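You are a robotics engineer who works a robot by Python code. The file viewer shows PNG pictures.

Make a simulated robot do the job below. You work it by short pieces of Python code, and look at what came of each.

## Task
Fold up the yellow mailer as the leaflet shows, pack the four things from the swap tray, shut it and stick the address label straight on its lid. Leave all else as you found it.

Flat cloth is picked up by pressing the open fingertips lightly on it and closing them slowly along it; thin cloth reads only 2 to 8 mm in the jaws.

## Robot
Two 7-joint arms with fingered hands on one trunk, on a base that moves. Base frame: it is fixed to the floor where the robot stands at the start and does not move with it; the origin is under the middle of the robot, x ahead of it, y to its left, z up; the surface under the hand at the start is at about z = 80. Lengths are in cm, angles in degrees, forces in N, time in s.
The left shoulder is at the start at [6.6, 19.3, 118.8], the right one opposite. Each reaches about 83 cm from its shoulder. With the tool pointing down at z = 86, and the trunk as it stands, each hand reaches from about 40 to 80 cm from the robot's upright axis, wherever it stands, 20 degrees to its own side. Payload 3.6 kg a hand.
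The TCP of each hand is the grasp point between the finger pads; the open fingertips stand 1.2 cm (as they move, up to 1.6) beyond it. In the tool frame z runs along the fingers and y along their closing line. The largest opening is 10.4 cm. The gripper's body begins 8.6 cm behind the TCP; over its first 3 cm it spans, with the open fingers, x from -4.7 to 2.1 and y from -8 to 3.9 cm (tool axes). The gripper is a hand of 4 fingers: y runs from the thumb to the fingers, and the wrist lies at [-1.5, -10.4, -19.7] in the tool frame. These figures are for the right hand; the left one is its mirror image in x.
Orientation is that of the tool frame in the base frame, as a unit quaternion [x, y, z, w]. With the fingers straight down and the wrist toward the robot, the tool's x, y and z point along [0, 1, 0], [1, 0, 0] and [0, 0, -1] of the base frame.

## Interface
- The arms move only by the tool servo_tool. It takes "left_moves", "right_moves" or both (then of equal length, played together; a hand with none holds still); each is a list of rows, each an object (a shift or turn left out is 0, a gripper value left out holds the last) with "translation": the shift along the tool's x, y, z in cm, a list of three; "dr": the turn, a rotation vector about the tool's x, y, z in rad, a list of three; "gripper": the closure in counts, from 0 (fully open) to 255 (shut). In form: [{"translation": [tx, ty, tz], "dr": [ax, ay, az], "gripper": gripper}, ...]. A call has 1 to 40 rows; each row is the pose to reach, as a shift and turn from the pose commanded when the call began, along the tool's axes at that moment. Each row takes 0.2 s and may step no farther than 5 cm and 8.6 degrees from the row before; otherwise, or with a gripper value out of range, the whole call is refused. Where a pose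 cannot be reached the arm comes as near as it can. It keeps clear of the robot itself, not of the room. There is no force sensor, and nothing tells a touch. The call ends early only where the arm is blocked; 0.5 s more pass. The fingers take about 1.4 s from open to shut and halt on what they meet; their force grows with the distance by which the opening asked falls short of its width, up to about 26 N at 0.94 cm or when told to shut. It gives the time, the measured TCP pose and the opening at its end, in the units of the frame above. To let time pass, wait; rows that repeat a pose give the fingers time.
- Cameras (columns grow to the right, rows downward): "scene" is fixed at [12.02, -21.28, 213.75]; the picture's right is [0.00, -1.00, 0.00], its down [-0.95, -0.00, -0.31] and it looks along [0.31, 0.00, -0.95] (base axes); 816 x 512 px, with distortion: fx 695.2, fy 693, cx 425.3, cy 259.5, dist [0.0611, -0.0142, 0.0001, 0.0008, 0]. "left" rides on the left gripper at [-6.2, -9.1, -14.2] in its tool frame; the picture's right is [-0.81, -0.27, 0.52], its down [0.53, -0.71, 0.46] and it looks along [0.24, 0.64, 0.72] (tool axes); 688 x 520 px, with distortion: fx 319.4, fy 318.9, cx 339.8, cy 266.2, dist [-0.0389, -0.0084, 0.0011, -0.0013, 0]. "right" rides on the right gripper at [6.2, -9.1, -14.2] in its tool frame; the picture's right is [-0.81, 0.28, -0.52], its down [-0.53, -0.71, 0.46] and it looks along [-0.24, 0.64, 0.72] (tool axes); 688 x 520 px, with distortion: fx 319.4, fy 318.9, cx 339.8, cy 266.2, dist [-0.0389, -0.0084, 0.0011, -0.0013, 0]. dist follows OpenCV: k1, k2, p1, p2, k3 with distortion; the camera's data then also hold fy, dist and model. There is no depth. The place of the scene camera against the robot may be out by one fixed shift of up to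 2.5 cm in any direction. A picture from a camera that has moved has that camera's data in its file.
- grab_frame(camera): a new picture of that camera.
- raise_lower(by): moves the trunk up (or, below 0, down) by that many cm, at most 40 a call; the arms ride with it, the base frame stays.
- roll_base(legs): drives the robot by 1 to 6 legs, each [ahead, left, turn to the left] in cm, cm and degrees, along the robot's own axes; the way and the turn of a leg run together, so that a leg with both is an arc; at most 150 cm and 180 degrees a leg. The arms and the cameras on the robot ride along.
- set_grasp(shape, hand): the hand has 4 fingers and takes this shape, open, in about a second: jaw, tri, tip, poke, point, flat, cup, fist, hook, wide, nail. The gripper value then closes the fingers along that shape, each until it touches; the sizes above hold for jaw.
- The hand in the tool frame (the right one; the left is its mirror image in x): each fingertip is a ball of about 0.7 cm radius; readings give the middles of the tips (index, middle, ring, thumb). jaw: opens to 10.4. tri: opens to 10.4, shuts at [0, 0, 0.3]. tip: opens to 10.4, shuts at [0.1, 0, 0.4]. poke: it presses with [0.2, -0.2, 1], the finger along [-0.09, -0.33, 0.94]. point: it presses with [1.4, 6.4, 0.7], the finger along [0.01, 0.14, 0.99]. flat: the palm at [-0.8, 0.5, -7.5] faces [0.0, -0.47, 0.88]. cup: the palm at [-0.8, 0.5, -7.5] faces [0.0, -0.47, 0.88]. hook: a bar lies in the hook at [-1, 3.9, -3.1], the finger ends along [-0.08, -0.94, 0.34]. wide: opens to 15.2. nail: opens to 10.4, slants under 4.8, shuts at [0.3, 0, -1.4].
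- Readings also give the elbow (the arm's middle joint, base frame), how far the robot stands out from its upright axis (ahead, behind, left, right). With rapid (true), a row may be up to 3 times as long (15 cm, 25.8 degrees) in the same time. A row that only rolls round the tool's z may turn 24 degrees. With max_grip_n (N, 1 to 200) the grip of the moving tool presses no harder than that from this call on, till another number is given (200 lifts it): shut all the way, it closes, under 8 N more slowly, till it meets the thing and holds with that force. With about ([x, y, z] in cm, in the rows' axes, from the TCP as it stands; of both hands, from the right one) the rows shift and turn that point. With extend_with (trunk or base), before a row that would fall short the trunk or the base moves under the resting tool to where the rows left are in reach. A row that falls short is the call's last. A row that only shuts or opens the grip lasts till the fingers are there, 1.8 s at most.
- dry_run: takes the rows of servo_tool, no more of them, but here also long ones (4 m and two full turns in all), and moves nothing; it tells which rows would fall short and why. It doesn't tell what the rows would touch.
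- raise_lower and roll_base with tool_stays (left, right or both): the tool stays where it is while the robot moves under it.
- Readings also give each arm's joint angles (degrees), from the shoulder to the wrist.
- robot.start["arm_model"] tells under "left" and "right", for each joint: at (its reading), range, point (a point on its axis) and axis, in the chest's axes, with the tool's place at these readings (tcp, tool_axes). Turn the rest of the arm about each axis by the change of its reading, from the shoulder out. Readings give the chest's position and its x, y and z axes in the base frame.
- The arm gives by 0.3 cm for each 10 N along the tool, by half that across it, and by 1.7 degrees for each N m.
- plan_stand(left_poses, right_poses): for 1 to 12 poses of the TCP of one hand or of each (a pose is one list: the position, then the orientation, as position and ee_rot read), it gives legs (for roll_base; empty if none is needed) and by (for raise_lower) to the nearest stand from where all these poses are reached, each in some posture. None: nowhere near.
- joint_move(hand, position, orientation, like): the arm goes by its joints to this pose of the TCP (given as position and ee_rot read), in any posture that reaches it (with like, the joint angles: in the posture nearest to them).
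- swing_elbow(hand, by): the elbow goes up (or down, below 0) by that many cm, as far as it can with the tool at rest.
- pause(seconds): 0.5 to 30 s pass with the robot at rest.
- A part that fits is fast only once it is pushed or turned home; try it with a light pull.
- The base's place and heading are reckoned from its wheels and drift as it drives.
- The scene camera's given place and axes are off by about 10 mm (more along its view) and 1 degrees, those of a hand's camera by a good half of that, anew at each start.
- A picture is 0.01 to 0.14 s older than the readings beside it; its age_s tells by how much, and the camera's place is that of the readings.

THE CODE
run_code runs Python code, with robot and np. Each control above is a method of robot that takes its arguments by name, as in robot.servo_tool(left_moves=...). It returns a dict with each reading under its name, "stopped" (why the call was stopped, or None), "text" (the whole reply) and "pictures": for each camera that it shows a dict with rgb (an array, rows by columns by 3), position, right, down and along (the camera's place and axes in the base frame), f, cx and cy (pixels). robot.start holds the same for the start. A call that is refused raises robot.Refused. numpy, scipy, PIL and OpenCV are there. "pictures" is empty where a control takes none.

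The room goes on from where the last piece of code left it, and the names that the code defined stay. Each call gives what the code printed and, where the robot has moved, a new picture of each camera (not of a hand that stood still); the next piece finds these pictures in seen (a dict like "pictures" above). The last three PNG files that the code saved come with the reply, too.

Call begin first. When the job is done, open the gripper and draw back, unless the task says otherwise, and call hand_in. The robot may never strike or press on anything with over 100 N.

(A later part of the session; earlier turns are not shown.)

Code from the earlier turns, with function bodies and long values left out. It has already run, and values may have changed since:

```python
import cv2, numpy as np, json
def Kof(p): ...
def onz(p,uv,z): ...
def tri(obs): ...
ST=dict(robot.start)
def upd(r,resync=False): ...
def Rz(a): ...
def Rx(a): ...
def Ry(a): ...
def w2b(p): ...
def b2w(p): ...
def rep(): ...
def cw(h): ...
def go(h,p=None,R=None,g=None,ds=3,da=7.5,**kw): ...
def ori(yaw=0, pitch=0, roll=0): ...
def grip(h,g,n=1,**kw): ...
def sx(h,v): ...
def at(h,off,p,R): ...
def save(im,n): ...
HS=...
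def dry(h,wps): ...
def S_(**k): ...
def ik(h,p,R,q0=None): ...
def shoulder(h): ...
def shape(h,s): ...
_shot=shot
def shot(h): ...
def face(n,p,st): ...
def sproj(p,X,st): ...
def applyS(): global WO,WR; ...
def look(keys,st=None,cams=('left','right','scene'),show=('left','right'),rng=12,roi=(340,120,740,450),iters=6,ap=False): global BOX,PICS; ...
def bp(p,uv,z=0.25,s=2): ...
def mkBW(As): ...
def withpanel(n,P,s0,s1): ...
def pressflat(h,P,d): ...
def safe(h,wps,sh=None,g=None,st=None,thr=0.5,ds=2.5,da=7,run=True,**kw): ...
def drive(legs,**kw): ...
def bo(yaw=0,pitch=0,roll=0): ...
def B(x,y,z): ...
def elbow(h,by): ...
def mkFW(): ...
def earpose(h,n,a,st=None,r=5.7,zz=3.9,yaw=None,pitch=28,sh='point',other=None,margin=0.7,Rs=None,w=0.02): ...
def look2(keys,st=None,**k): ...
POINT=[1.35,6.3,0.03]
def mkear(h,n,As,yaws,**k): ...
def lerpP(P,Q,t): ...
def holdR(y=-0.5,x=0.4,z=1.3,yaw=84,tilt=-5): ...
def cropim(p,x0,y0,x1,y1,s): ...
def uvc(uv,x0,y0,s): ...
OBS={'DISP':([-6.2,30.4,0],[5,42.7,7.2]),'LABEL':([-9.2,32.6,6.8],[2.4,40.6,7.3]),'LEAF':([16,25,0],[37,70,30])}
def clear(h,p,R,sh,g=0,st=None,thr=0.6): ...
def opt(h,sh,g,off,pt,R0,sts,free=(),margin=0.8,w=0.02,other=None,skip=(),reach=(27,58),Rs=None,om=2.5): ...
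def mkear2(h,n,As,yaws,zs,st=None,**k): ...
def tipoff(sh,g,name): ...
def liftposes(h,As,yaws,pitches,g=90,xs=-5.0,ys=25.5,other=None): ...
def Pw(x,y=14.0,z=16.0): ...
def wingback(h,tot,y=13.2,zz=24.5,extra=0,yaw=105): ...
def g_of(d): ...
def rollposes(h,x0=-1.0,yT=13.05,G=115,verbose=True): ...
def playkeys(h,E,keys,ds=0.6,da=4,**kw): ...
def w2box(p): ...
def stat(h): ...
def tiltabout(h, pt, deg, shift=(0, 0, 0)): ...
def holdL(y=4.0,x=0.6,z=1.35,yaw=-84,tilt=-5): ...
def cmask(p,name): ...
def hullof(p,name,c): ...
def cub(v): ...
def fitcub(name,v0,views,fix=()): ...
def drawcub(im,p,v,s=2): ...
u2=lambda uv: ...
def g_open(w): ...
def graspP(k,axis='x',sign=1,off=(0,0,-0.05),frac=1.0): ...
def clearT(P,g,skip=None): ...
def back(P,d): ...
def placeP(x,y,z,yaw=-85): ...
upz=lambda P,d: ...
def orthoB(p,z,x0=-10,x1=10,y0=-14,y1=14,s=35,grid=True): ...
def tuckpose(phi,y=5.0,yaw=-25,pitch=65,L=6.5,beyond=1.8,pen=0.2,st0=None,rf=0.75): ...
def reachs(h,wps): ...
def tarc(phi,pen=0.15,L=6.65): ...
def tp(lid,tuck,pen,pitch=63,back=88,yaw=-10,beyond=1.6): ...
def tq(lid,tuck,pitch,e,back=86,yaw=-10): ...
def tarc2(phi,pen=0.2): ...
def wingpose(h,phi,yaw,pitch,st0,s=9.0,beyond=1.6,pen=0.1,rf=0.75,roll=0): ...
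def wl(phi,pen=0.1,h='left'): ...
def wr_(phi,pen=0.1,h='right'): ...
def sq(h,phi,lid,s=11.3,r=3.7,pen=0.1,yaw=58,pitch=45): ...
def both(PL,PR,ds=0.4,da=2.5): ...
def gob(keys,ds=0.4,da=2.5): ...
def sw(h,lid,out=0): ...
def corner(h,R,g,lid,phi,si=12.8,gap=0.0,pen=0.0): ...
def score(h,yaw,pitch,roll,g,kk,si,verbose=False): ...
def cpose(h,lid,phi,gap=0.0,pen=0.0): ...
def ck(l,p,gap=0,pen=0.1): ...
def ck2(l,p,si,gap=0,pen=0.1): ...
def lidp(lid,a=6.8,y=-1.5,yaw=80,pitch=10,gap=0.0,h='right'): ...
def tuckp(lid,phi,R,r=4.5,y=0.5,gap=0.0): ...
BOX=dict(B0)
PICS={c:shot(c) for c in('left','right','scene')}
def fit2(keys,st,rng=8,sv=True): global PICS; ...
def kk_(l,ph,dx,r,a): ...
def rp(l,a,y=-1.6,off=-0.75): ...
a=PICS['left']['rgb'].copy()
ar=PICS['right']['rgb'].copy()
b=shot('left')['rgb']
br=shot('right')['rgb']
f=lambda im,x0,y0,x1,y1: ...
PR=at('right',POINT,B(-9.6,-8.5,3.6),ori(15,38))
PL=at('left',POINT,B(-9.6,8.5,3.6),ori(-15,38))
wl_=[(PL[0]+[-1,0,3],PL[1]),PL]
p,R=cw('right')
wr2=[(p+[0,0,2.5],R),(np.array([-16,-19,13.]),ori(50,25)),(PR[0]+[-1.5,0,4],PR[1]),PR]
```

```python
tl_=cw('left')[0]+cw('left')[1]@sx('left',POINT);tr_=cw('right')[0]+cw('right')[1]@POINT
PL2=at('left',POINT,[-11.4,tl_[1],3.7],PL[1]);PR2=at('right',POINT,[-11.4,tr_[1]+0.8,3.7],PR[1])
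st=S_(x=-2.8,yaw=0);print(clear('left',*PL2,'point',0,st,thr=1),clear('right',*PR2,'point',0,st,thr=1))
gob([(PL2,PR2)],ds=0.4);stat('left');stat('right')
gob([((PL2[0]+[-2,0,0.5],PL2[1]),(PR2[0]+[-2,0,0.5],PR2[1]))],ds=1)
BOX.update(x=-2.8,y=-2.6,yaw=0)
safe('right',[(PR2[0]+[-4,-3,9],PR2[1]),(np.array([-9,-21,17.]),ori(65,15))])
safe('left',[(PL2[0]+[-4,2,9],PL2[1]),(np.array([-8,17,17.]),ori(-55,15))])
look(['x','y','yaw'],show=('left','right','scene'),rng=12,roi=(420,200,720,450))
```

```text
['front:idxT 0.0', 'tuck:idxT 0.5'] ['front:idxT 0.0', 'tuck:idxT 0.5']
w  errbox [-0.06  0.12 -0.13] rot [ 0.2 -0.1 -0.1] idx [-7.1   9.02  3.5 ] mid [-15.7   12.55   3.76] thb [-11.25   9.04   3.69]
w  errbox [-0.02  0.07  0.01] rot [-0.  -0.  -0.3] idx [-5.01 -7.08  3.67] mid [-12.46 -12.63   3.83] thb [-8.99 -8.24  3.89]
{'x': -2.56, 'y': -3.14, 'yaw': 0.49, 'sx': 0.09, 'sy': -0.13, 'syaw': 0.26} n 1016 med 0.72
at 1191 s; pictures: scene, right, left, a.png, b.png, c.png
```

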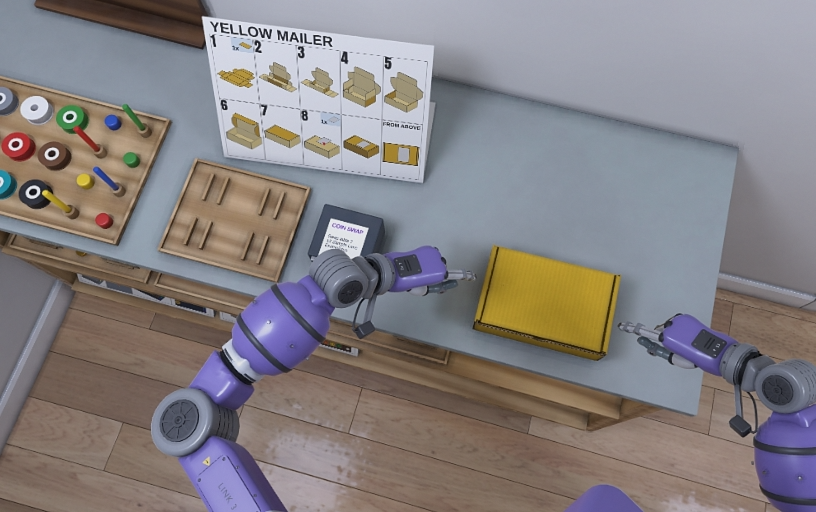

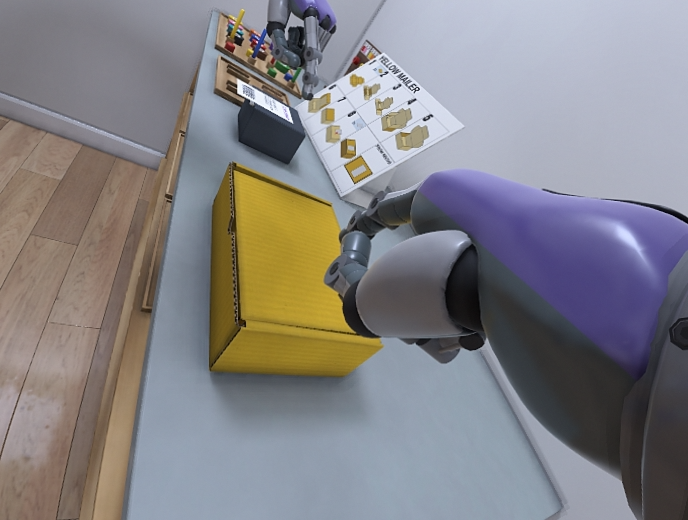

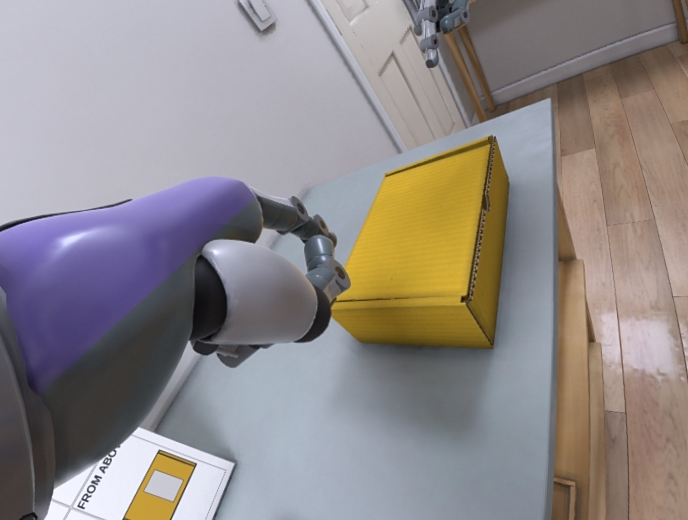

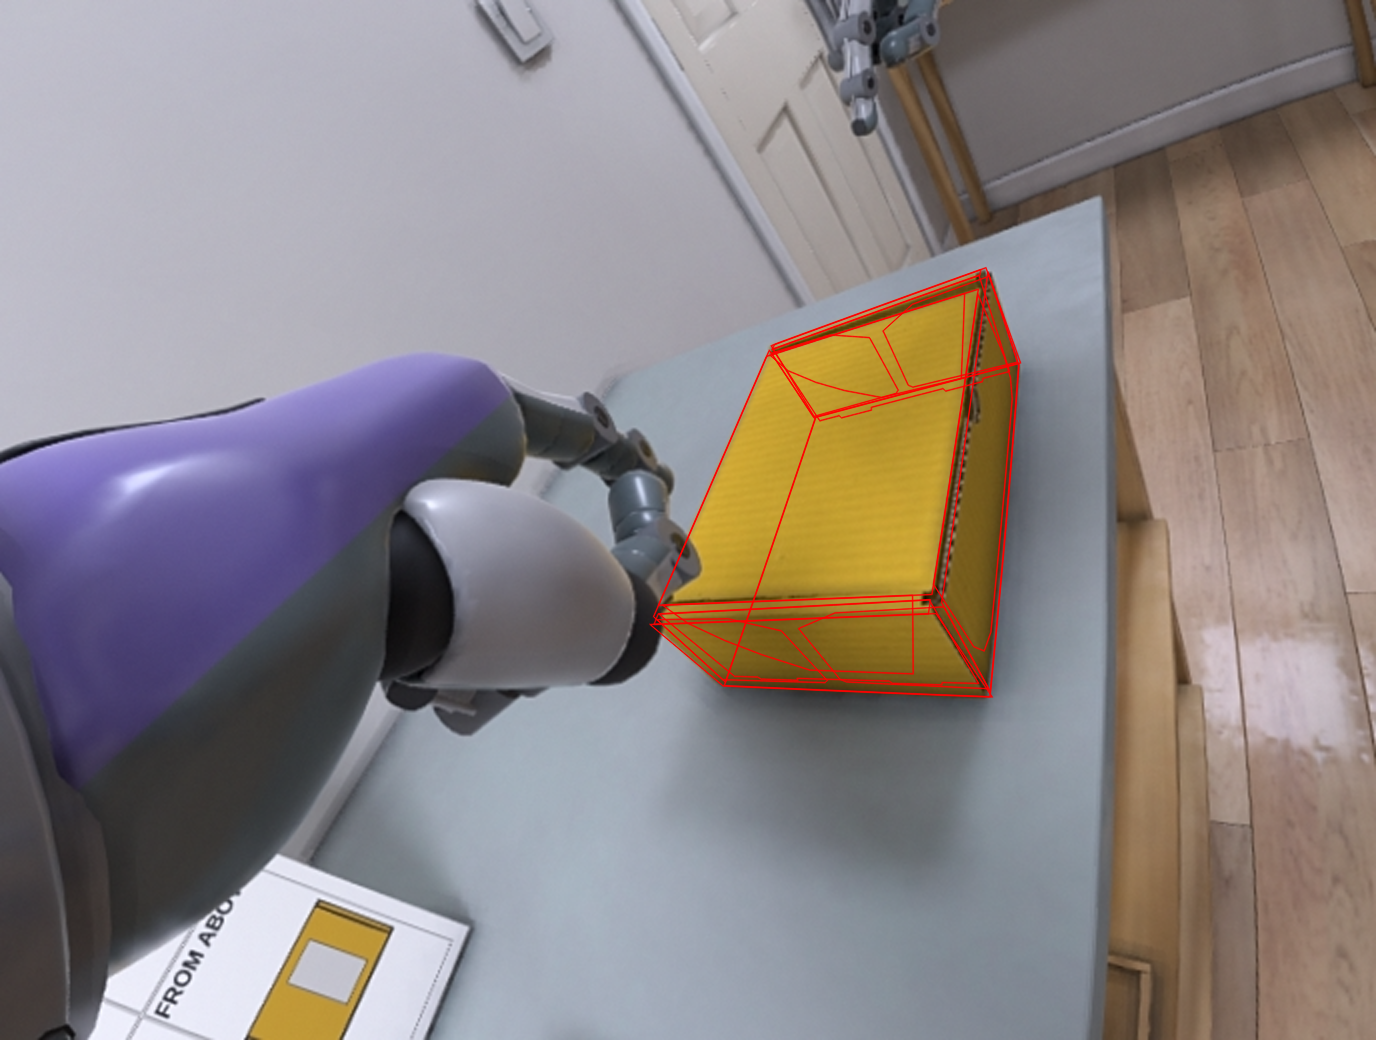

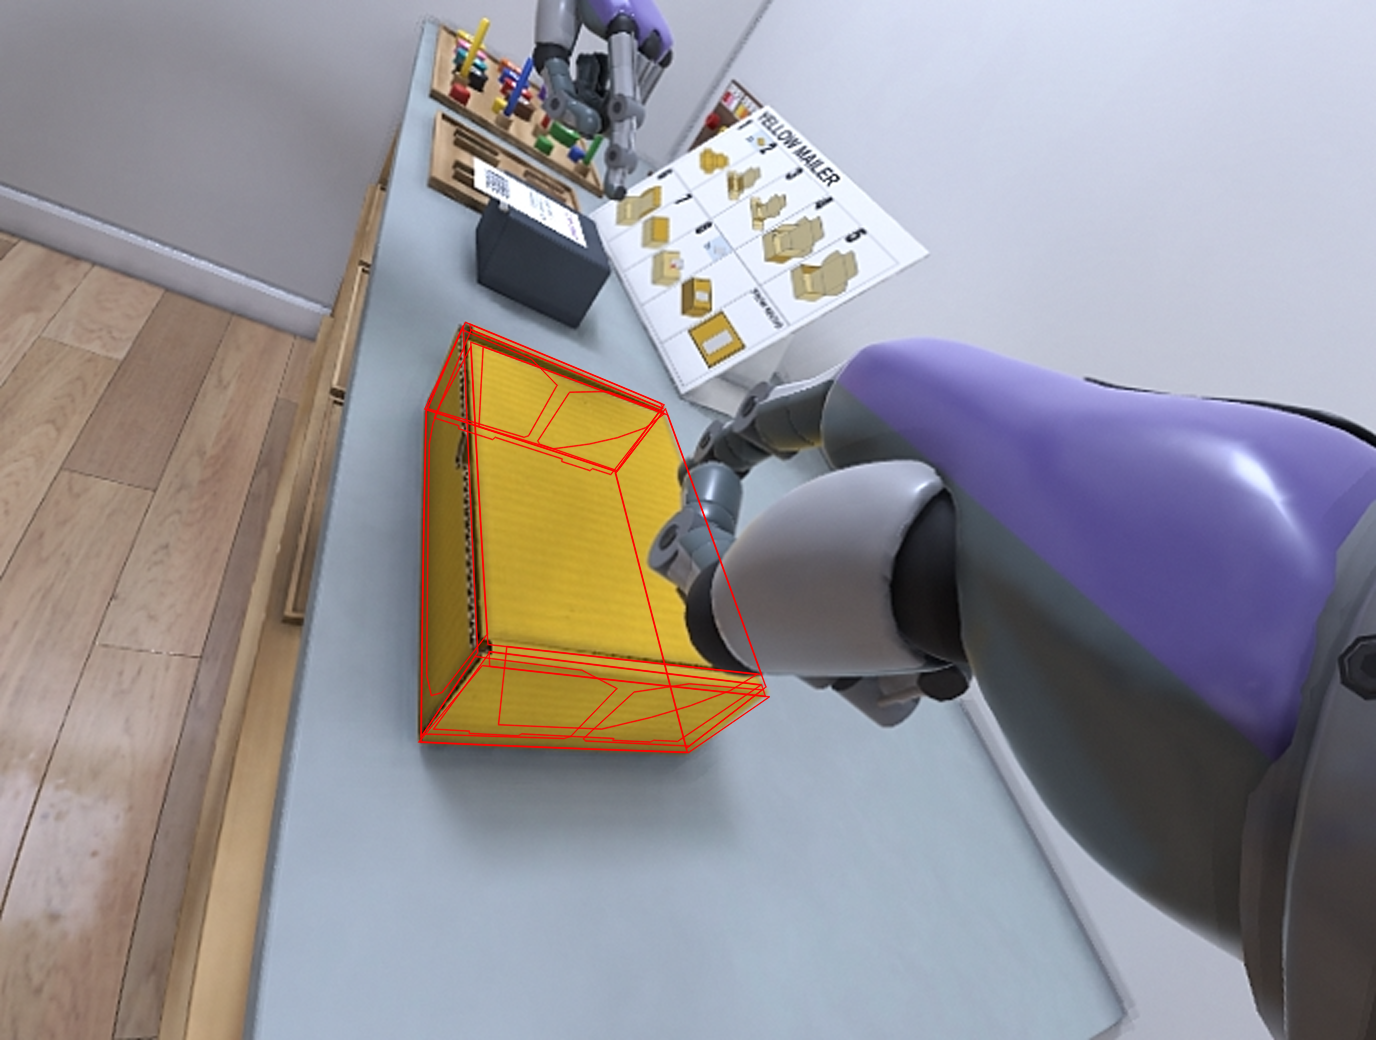

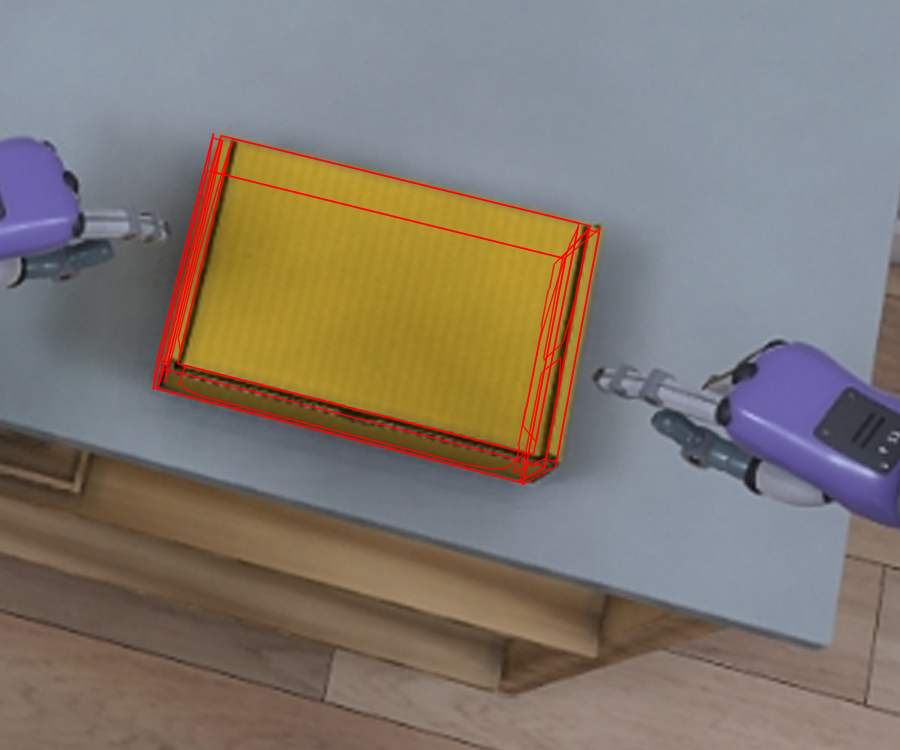

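```python
BOX.update(sx=0,sy=0,syaw=0,x=-2.53,y=-3.2,yaw=0.6);B0=dict(BOX)
PV=(np.array([-3,43,19.]),ori(5,12))
wps=[(np.array([-6,28,20.]),ori(-30,12)),PV]
print(reachs('left',wps),clear('left',*PV,'point',thr=3))
safe('left',wps);rep()
pv=shot('left');save(cv2.resize(pv['rgb'],None,fx=2.2,fy=2.2,interpolation=cv2.INTER_CUBIC),'a')
```

```text
[44.0, 44.0, 44.0, 44.0, 44.0, 45.0, 45.0, 45.0, 46.0, 46.0, 47.0, 48.0] []
left pW [-3.02 43.08 18.88] err [-0.01  0.05 -0.07] ang 0.1 w 9.62 q [ 95.  72. -65.  87.  64. -48.  25.] elbW [-46.  47.  34.]
right pW [ -8.88 -20.96  16.93] err [ 0.11  0.01 -0.07] ang 0.2 w 9.6 q [ 78.  52. -39.  89. 101. -67. -45.] elbW [-41. -43.  26.]
at 1193 s; pictures: scene, left, a.png
```

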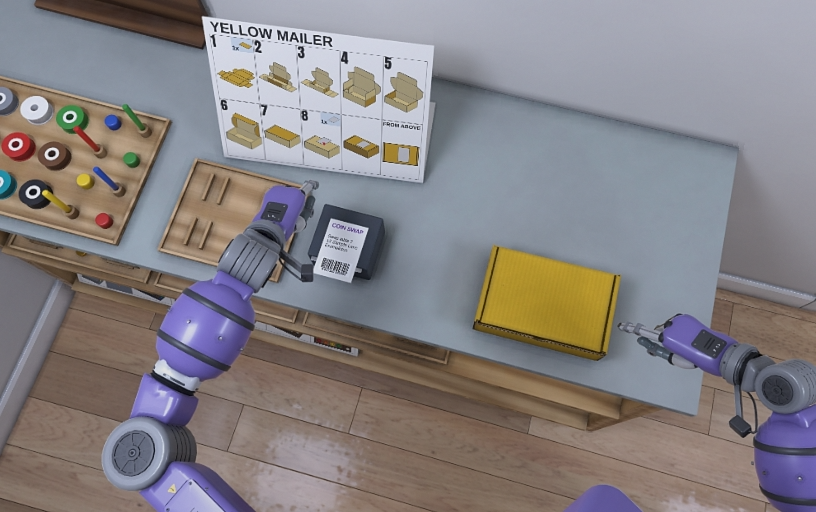

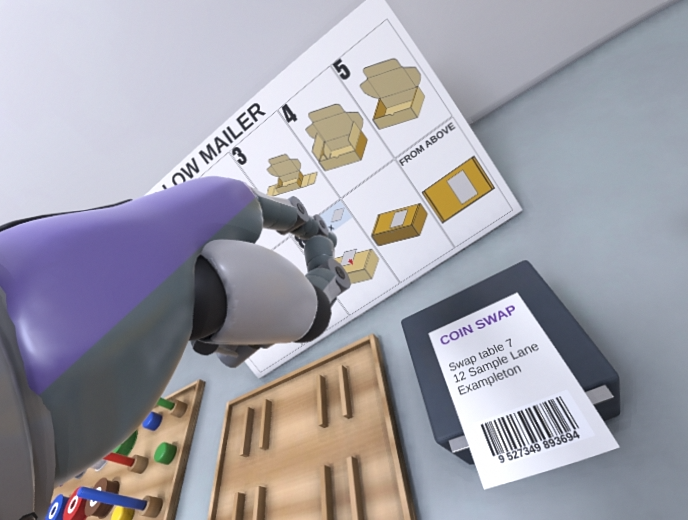

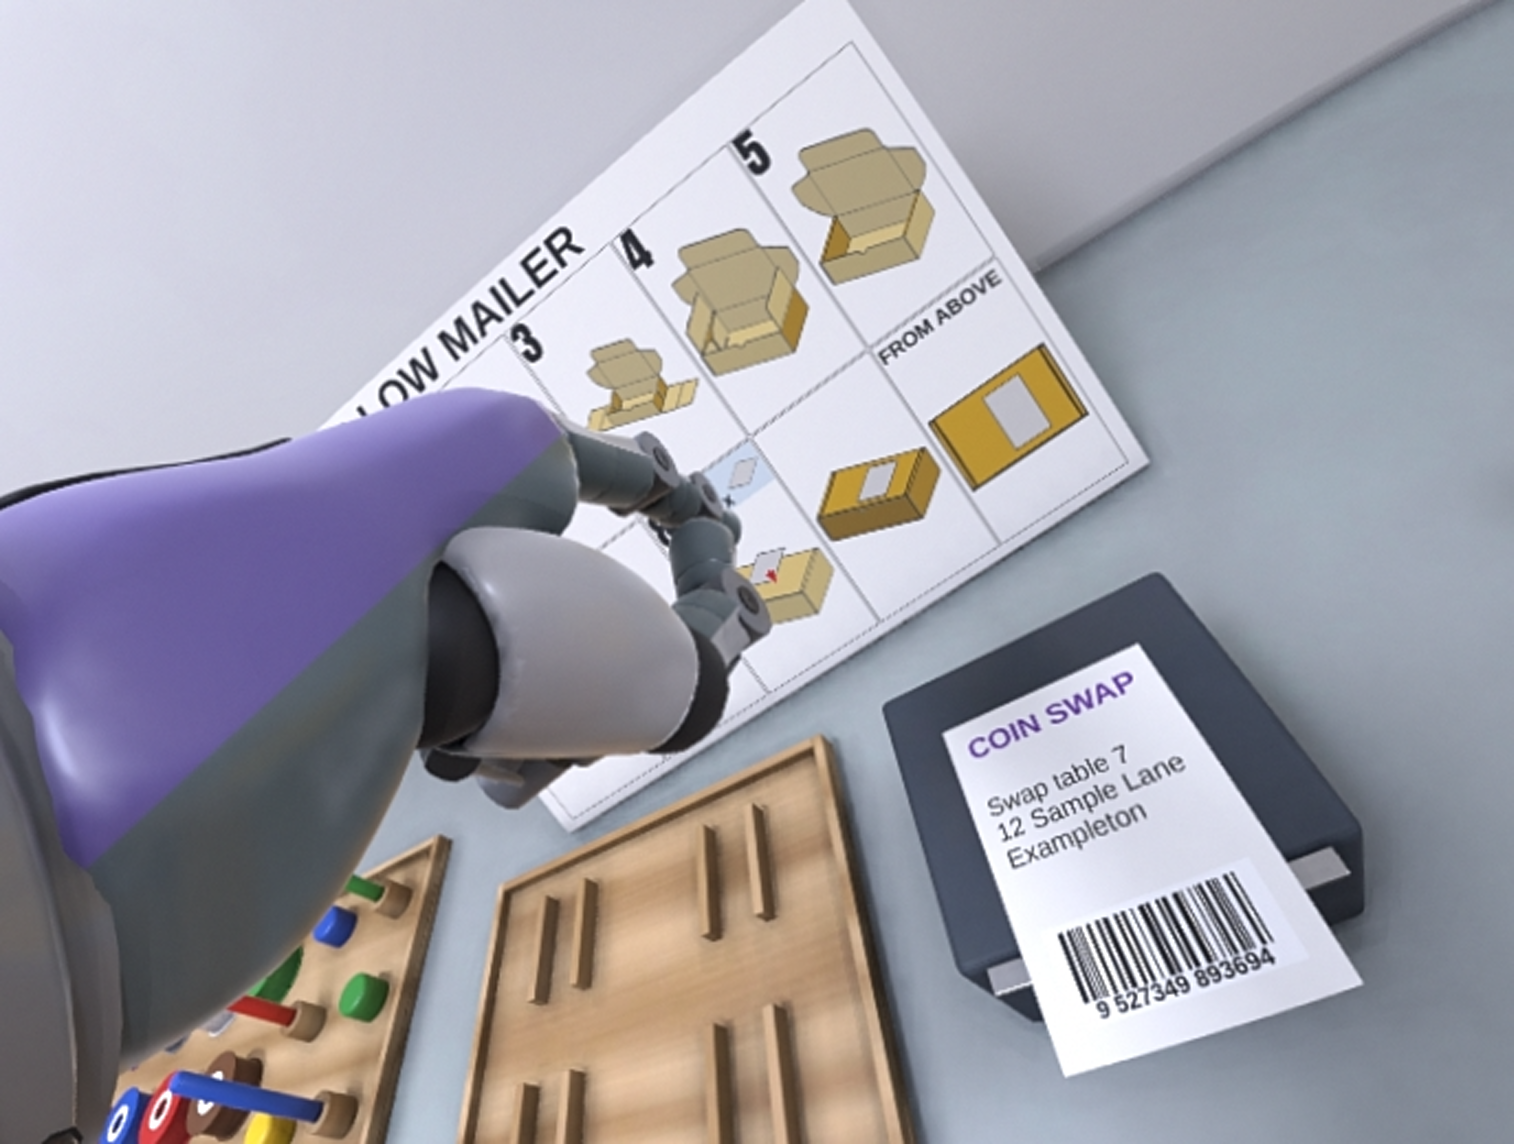

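```python
print(OBS)
rep()
```

```text
{'DISP': ([-6.2, 30.4, 0], [5, 42.7, 7.2]), 'LABEL': ([-9.2, 32.6, 6.8], [2.4, 40.6, 7.3]), 'LEAF': ([14, 25, 0], [37, 45, 30]), 'PEGS': ([-12, 81, 0], [17, 130, 12]), 'LEAF2': ([11.3, 45, 0], [37, 69, 8]), 'LEAF3': ([13.5, 45, 8], [37, 69, 30])}
left pW [-3.02 43.08 18.88] err [-0.01  0.05 -0.07] ang 0.1 w 9.62 q [ 95.  72. -65.  87.  64. -48.  25.] elbW [-46.  47.  34.]
right pW [ -8.88 -20.96  16.93] err [ 0.11  0.01 -0.07] ang 0.2 w 9.6 q [ 78.  52. -39.  89. 101. -67. -45.] elbW [-41. -43.  26.]
at 1193 s; pictures: none, as the robot has not moved
```

```python
print(HS.keys())
pv=_shot('left');ps=_shot('scene')
save(cropim(pv,300,180,688,520,3),'a');save(cropim(ps,0,0,816,512,2),'b')
```

```text
dict_keys([('jaw', 0), ('jaw', 128), ('jaw', 255), ('wide', 0), ('flat', 0), ('hook', 0), ('poke', 0), ('point', 0), ('nail', 0), ('nail', 150), ('nail', 255), ('tip', 0), ('tip', 255)])
at 1193 s; pictures: a.png, b.png
```

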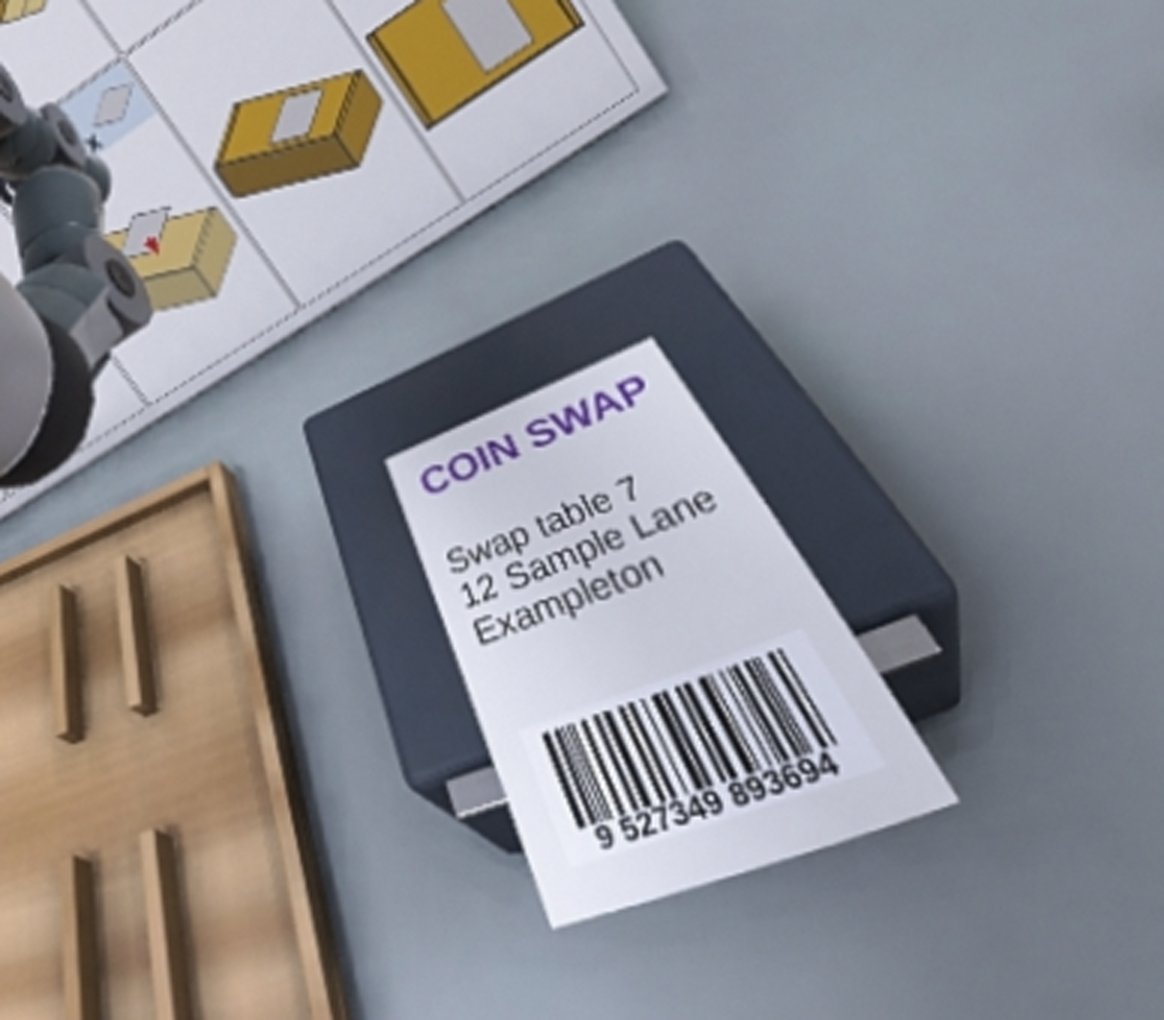

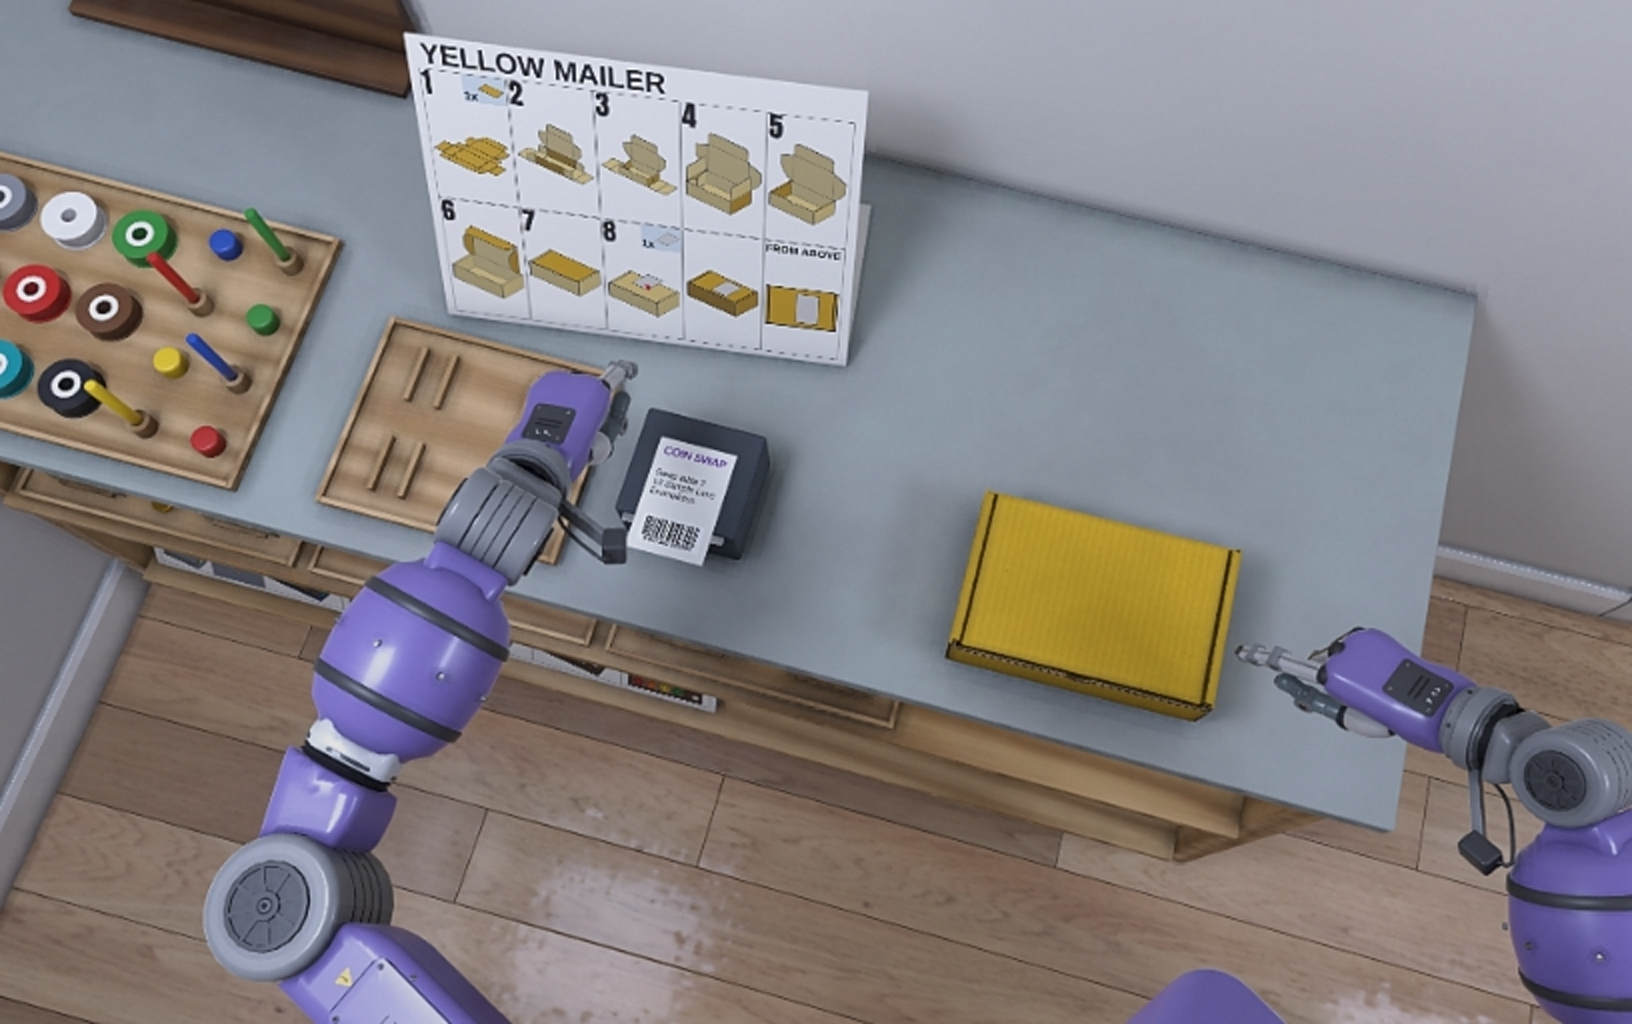

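```python
def undist(p,uv):
    return cv2.undistortPoints(np.array(uv,float).reshape(-1,1,2),Kof(p),np.array(p['dist'],float)).reshape(-1,2)
def redist(p,xy):
    c=np.c_[np.array(xy).reshape(-1,2),np.ones(len(np.array(xy).reshape(-1,2)))]
    return cv2.projectPoints(c,np.zeros(3),np.zeros(3),Kof(p),np.array(p['dist'],float))[0].reshape(-1,2)
def quadfit(p,c0,rng=4,chan=None,seg=None):
    # refine 4 corners of a bright quad (px), edges by steepest gradient
    g=p['rgb'].astype('f4');g=g[...,2] if chan=='b' else g.mean(2)
    U=undist(p,c0)
    for it in range(2):
        lines=[];cen=redist(p,U.mean(0))[0];info=[]
        for i in range(4):
            a,b=U[i],U[(i+1)%4];t=np.linspace(.08,.92,40) if not(seg and seg[i] is not None) else seg[i]
            P=redist(p,a+(b-a)*t[:,None]);d=redist(p,a+(b-a)*(t[:,None]+.01))-P;d/=np.linalg.norm(d,axis=1)[:,None];n=np.c_[d[:,1],-d[:,0]]
            E=[]
            for u,m in zip(P,n):
                if (u-cen)@m<0:m=-m
                ss=np.arange(-rng,rng+.01,.25);pp=(u+ss[:,None]*m).astype('f4')
                v=cv2.remap(g,pp[:,:1],pp[:,1:],cv2.INTER_LINEAR).ravel();dv=-(v[4:]-v[:-4]);k=np.argmax(dv)
                if dv[k]<6: continue
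                w=np.clip(dv-dv[k]*.5,0,None)*(abs(np.arange(len(dv))-k)<6);e=(w*ss[2:-2]).sum()/w.sum();E.append(u+e*m)
            E=undist(p,E);l=cv2.fitLine((E*1000).astype('f4'),cv2.DIST_HUBER,0.5,.001,.001).ravel();o=l[2:]/1000;dd=l[:2]
            lines.append((o,dd));r=(E-o)@[dd[1],-dd[0]]*p['f'];info.append((len(E),round(float(np.std(r)),2)))
        U=np.array([lines[i-1][0]+lines[i-1][1]*np.linalg.solve(np.c_[lines[i-1][1],-lines[i][1]],lines[i][0]-lines[i-1][0])[0] for i in range(4)])
    return redist(p,U),info
cL,i1=quadfit(pv,[(428,333),(517,292),(619,447),(484,489)]);print(cL.round(1),i1)
cS,i2=quadfit(ps,[(330.5,218),(369,225.5),(350.5,281.5),(312,274.5)],rng=3);print(cS.round(1),i2)
for a,b in zip(cL,cS):
    x,r=tri([(pv,a),(ps,b)]);print(b2w(x).round(2),r)
zt=w2b(np.array([0,0,7.1]))[2]
print(b2w(onz(pv,cL,zt)).round(2));print(b2w(onz(ps,cS,zt)).round(2))
print('cam',b2w(pv['position']).round(1))
```

```text
[[427.8 332.8]
 [516.8 292. ]
 [619.6 446.7]
 [483.5 489.1]] [(40, 0.07), (40, 0.1), (40, 0.1), (40, 0.11)]
[[330.3 217.7]
 [368.2 227.6]
 [350.6 282.6]
 [311.7 272.2]] [(40, 0.12), (40, 0.11), (40, 0.11), (40, 0.11)]
[ 2.35 40.66  7.19] [0.26, 0.26]
[ 2.64 33.05  6.46] [0.19, 0.19]
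[-8.76 33.15  5.34] [0.05, 0.05]
[-8.1  41.82  2.5 ] [0.24, 0.24]
[[ 2.47 40.95  7.1 ]
 [ 2.37 33.25  7.1 ]
 [-9.13 33.36  7.1 ]
 [-9.05 41.04  7.1 ]]
[[ 2.33 40.42  7.1 ]
 [ 2.3  32.78  7.1 ]
 [-9.13 32.82  7.1 ]
 [-9.1  40.49  7.1 ]]
cam [-13.4  36.   30.3]
at 1193 s; pictures: none, as the robot has not moved
```

```python
for k in [('jaw',0),('jaw',128),('jaw',255),('tip',0),('tip',255)]: print(k,HS[k])
def lori(yaw=0,tilt=0,palm='down'):
    # fingers along +x (yawed), tilted down by tilt
    R=ori(0,90)
    if palm=='up': R=Rx(180)@R
    return Rz(yaw)@Ry(tilt)@R
print(lori(0,10).round(2));print(lori(0,10,'up').round(2))
OB0=dict(OBS)
for palm in ('down','up'):
  for yaw in (0,-20,-35):
    for nm,p,t in (('pre',[-14,37,7.1],0),('pick',[-8.0,37,7.1],0),('lift',[-9,37,14],5),('place',B(-4.6,-2.1,8.9),11)):
        R=lori(yaw,t,palm);p=np.array(p,float)
        best=None
        for q0 in ([95,72,-65,87,64,-48,25],[40,40,-60,100,-60,-30,-60],[60,60,-60,90,100,30,100],[60,60,-60,90,-100,30,-100],[30,20,0,90,0,0,0]):
            s=ik('left',p,R,q0)
            if best is None or s[1]<best[1]-0.1: best=s
        wr=p+R@sx('left',[-1.5,-10.4,-19.7])
        print(palm,yaw,nm,best,'d',round(float(np.linalg.norm(wr-shoulder('left'))),0))
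print(shoulder('left'),shoulder('right'))
```

```text
('jaw', 0) ([(4.9, -3.5), (5.6, -1.1), (5.85, 0.33)], None, [(0.3, -4.1, -4.9), (0, -5.3, -1.7), (0, -5.86, 0.24)])
('jaw', 128) ([(4.8, -3.4), (4.3, -0.9), (3.25, 0.37)], None, [(0.3, -4, -4.9), (0, -3.8, -1.5), (0, -3.26, 0.33)])
('jaw', 255) ([(2.2, -3.3), (1.3, -0.9), (0.5, 0.34)], None, [(0.3, -2.6, -4.8), (0, -1.4, -1.5), (0, -0.6, 0.22)])
('tip', 0) ([(4.7, -3.4), (5.3, -1), (5.8, 0.17)], [(3.0, -2.9), (0.6, -3.0), (-0.4, -4.7)], [(0.3, -4.1, -4.9), (0, -5.3, -1.7), (0, -5.88, 0.14)])
('tip', 255) ([(2.3, -3.2), (1.2, -0.9), (0.5, 0.43)], [(3.0, -2.9), (0.6, -3.0), (-0.4, -4.7)], [(0.3, -2.7, -4.8), (0, -1.7, -1.4), (0, -0.78, 0.4)])
[[ 0.    0.17  0.98]
 [ 1.    0.    0.  ]
 [ 0.    0.98 -0.17]]
[[ 0.   -0.17  0.98]
 [-1.   -0.    0.  ]
 [ 0.   -0.98 -0.17]]
down 0 pre (array([ 25.,  46., -29.,  73.,  54.,  72.,  -7.]), 0.0, array([-56.,  40.,  15.])) d 52.0
down 0 pick (array([ 42.,  44., -44.,  60.,  60.,  74.,  -5.]), 0.0, array([-50.,  39.,  15.])) d 55.0
down 0 lift (array([ 34.,  59., -39.,  87.,  74.,  63., -18.]), 0.0, array([-54.,  44.,  20.])) d 48.0
down 0 place (array([ 66.,  10., -88.,  75., -79., -83., 114.]), 0.01, array([-38.,  21.,  13.])) d 51.0
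down -20 pre (array([ 40.,  52., -50.,  57.,  50.,  84.,  16.]), 0.01, array([-52.,  42.,  18.])) d 55.0
down -20 pick (array([ 55.,  44., -60.,  39.,  52.,  85.,  23.]), 0.0, array([-45.,  38.,  17.])) d 59.0
down -20 lift (array([ 50.,  64., -58.,  72.,  60.,  70.,  11.]), 0.0, array([-50.,  45.,  23.])) d 52.0
down -20 place (array([ 42.,  10., -45.,  81.,  49.,  38., -37.]), 0.0, array([-48.,  22.,   8.])) d 50.0
down -35 pre (array([ 55.,  48., -67.,  35.,  48.,  98.,  35.]), 0.01, array([-46.,  40.,  18.])) d 59.0
down -35 pick (array([ 64.,  35., -60.,  11.,  38.,  99.,  45.]), 1.4, array([-41.,  34.,  17.])) d 62.0
down -35 lift (array([ 61.,  59., -67.,  54.,  47.,  80.,  34.]), 0.0, array([-47.,  44.,  23.])) d 56.0
down -35 place (array([ 52.,  20., -57.,  78.,  47.,  40., -16.]), 0.0, array([-44.,  27.,  11.])) d 50.0
up 0 pre (array([ 51.,  84., -61., 118.,  -2., -34., -91.]), 0.0, array([-54.,  49.,  33.])) d 36.0
up 0 pick (array([ 36.,   3.,  31., 108.,  24., -70., 150.]), 0.0, array([-51.,  21.,   7.])) d 40.0
up 0 lift (array([-17., 137.,  -8., 116., 161.,  29., 155.]), 0.01, array([-40.,  40.,  52.])) d 37.0
up 0 place (array([  69.,    5.,  -61.,   96.,    2.,  -92., -119.]), 0.0, array([-36.,  18.,  15.])) d 45.0
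up -20 pre (array([ 106.,   88., -118.,  108.,  161.,    4.,   97.]), 0.03, array([-55.,  49.,  36.])) d 40.0
up -20 pick (array([ 32.,  70., -24.,  97.,  76., -23., 169.]), 0.01, array([-54.,  47.,  26.])) d 44.0
up -20 lift (array([ 31.,  40.,  17., 107.,  59., -72., 160.]), 0.0, array([-54.,  39.,  15.])) d 41.0
up -20 place (array([  77.,   19.,  -70.,  103.,   20.,  -76., -125.]), 0.0, array([-34.,  26.,  19.])) d 42.0
up -35 pre (array([ 69.,  87., -78.,  97., 160., -18.,  88.]), 0.0, array([-54.,  49.,  35.])) d 44.0
up -35 pick (array([ 59.,  75., -57.,  85., 133., -26., 111.]), 0.01, array([-51.,  48.,  30.])) d 48.0
up -35 lift (array([ 56.,  82., -43.,  95., 113., -35., 137.]), 0.01, array([-53.,  49.,  33.])) d 45.0
up -35 place (array([ 46.,  -8., -21., 104.,   8., -83., 169.]), 0.0, array([-46.,  13.,   9.])) d 42.0
[-58.04  18.37  37.69] [-58.18 -20.15  37.69]
at 1193 s; pictures: none, as the robot has not moved
```

```python
shape('left','tri')
for g in (130,190,225,255,225,190):
    grip('left',g,n=3,max_grip_n=200);print(g,ST['left_width'] if 'left_width' in ST else [ (k,v) for k,v in ST.items() if k.startswith('left') and ('open' in k or 'grip' in k)],np.round(ST['left_fingertips'],2).tolist())
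    if g==255: pq=_shot('left')
save(cropim(pq,150,100,550,450,3),'a');rep()
```

```text
130 [('left_gripper_width', 5.04)] [[-0.87, 3.13, 0.44], [0.91, 3.21, 0.4], [2.52, -0.66, -5.49], [0.02, -3.36, 0.35]]
190 [('left_gripper_width', 2.58)] [[-0.95, 1.97, 0.42], [0.9, 1.93, 0.42], [2.54, -0.68, -5.56], [0.0, -2.15, 0.28]]
225 [('left_gripper_width', 1.24)] [[-0.85, 1.26, 0.4], [0.88, 1.22, 0.37], [2.54, -0.68, -5.56], [-0.09, -1.17, 0.18]]
255 [('left_gripper_width', 0.01)] [[-0.8, 0.3, 0.36], [0.85, 0.02, 0.15], [2.54, -0.72, -6.14], [-0.13, -0.11, 0.09]]
225 [('left_gripper_width', 1.04)] [[-0.83, 1.31, 0.35], [0.86, 1.21, 0.41], [2.5, -0.72, -5.59], [-0.06, -1.34, 0.27]]
190 [('left_gripper_width', 2.34)] [[-0.73, 2.02, 0.39], [0.87, 1.98, 0.36], [2.5, -0.72, -5.59], [-0.01, -2.07, 0.28]]
left pW [-3.03 43.03 18.91] err [-0.02  0.   -0.04] ang 0.3 w 2.34 q [ 95.  72. -65.  87.  64. -48.  25.] elbW [-46.  47.  34.]
right pW [ -8.89 -20.97  16.92] err [ 0.1   0.01 -0.08] ang 0.2 w 9.6 q [ 78.  52. -39.  89. 101. -67. -45.] elbW [-41. -43.  26.]
at 1204 s; pictures: scene, left, a.png
```

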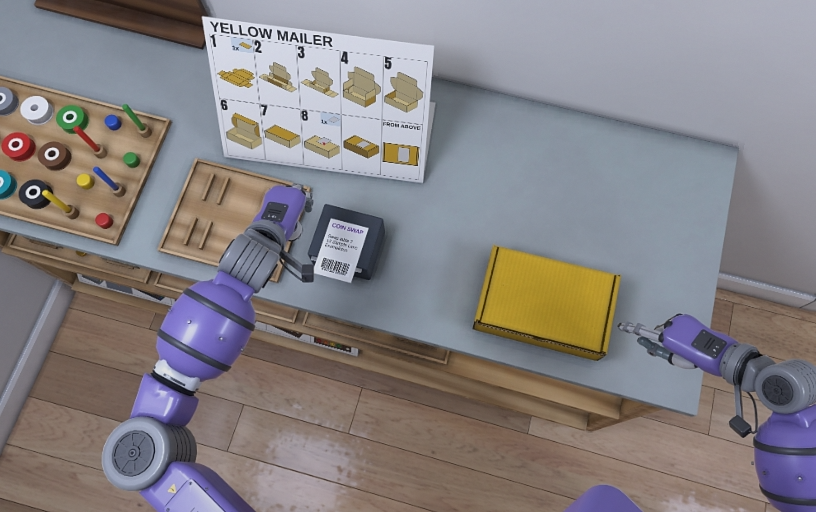

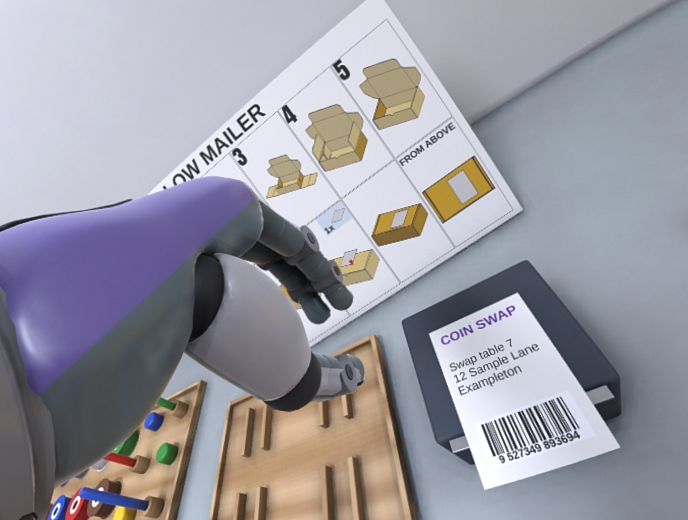

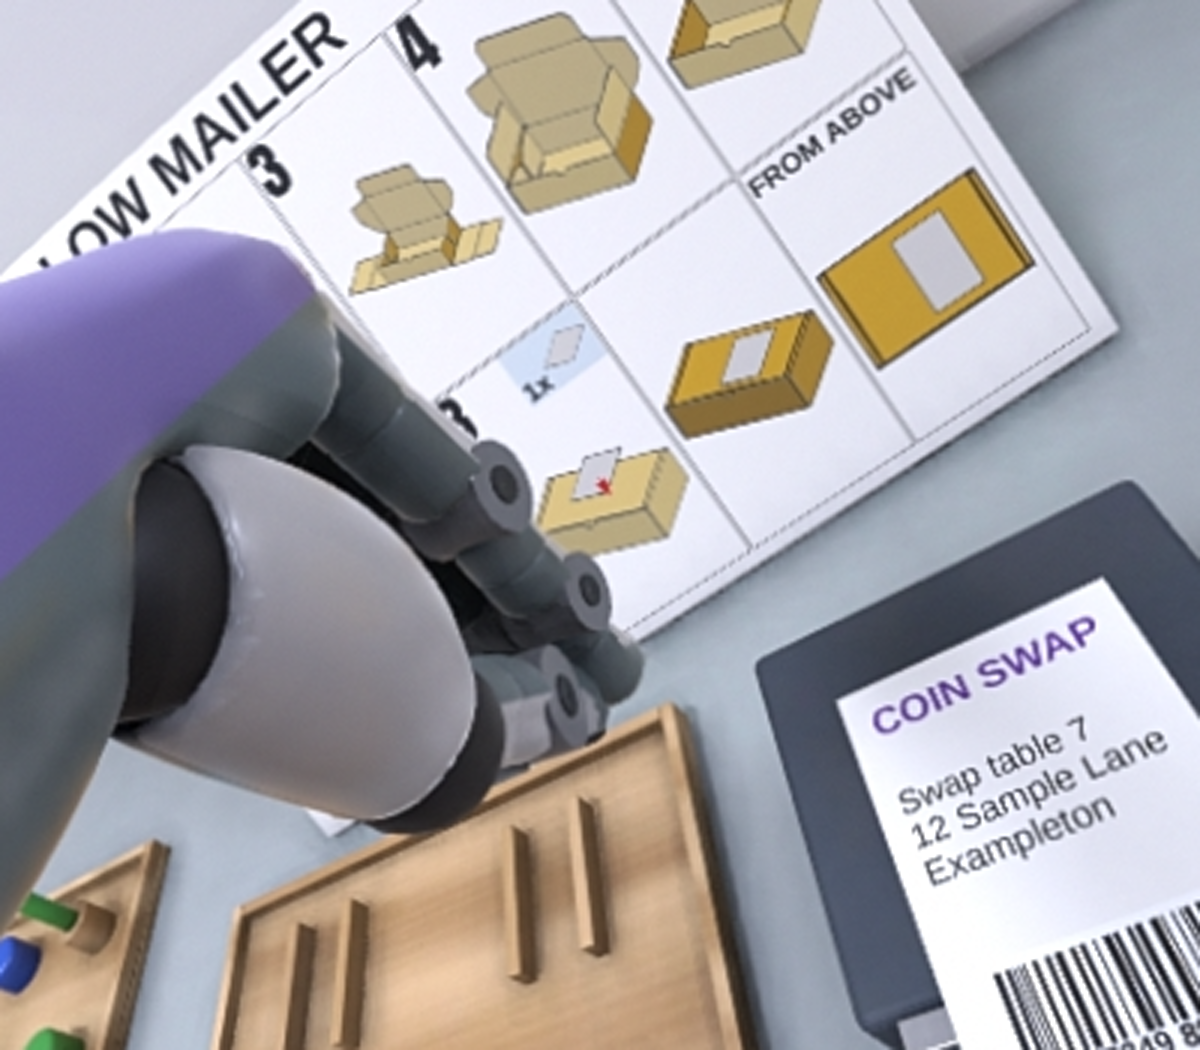

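```python
wps=[(np.array([-10,40,20.]),ori(2,45)),(np.array([-17,37,15.]),lori(0,8))]
print(reachs('left',wps));print(dry('left',wps))
safe('left',wps,thr=1.5)
upd(robot.pause(seconds=0.6));rep()
pa=_shot('left');save(cropim(pa,0,0,688,520,2),'a')
```

```text
[45.0, 42.0, 40.0, 38.0, 37.0, 36.0, 36.0, 37.0, 38.0, 40.0, 42.0]
['every row is in reach']
left pW [-16.99  36.84  15.04] err [ 0.   -0.1   0.03] ang 0.2 w 2.35 q [ 55.  78. -84. 104. -89. -85. 154.] elbW [-53.  48.  30.]
right pW [ -8.89 -20.97  16.92] err [ 0.1   0.01 -0.08] ang 0.2 w 9.6 q [ 78.  52. -39.  89. 101. -67. -45.] elbW [-41. -43.  26.]
at 1207 s; pictures: scene, left, a.png
```

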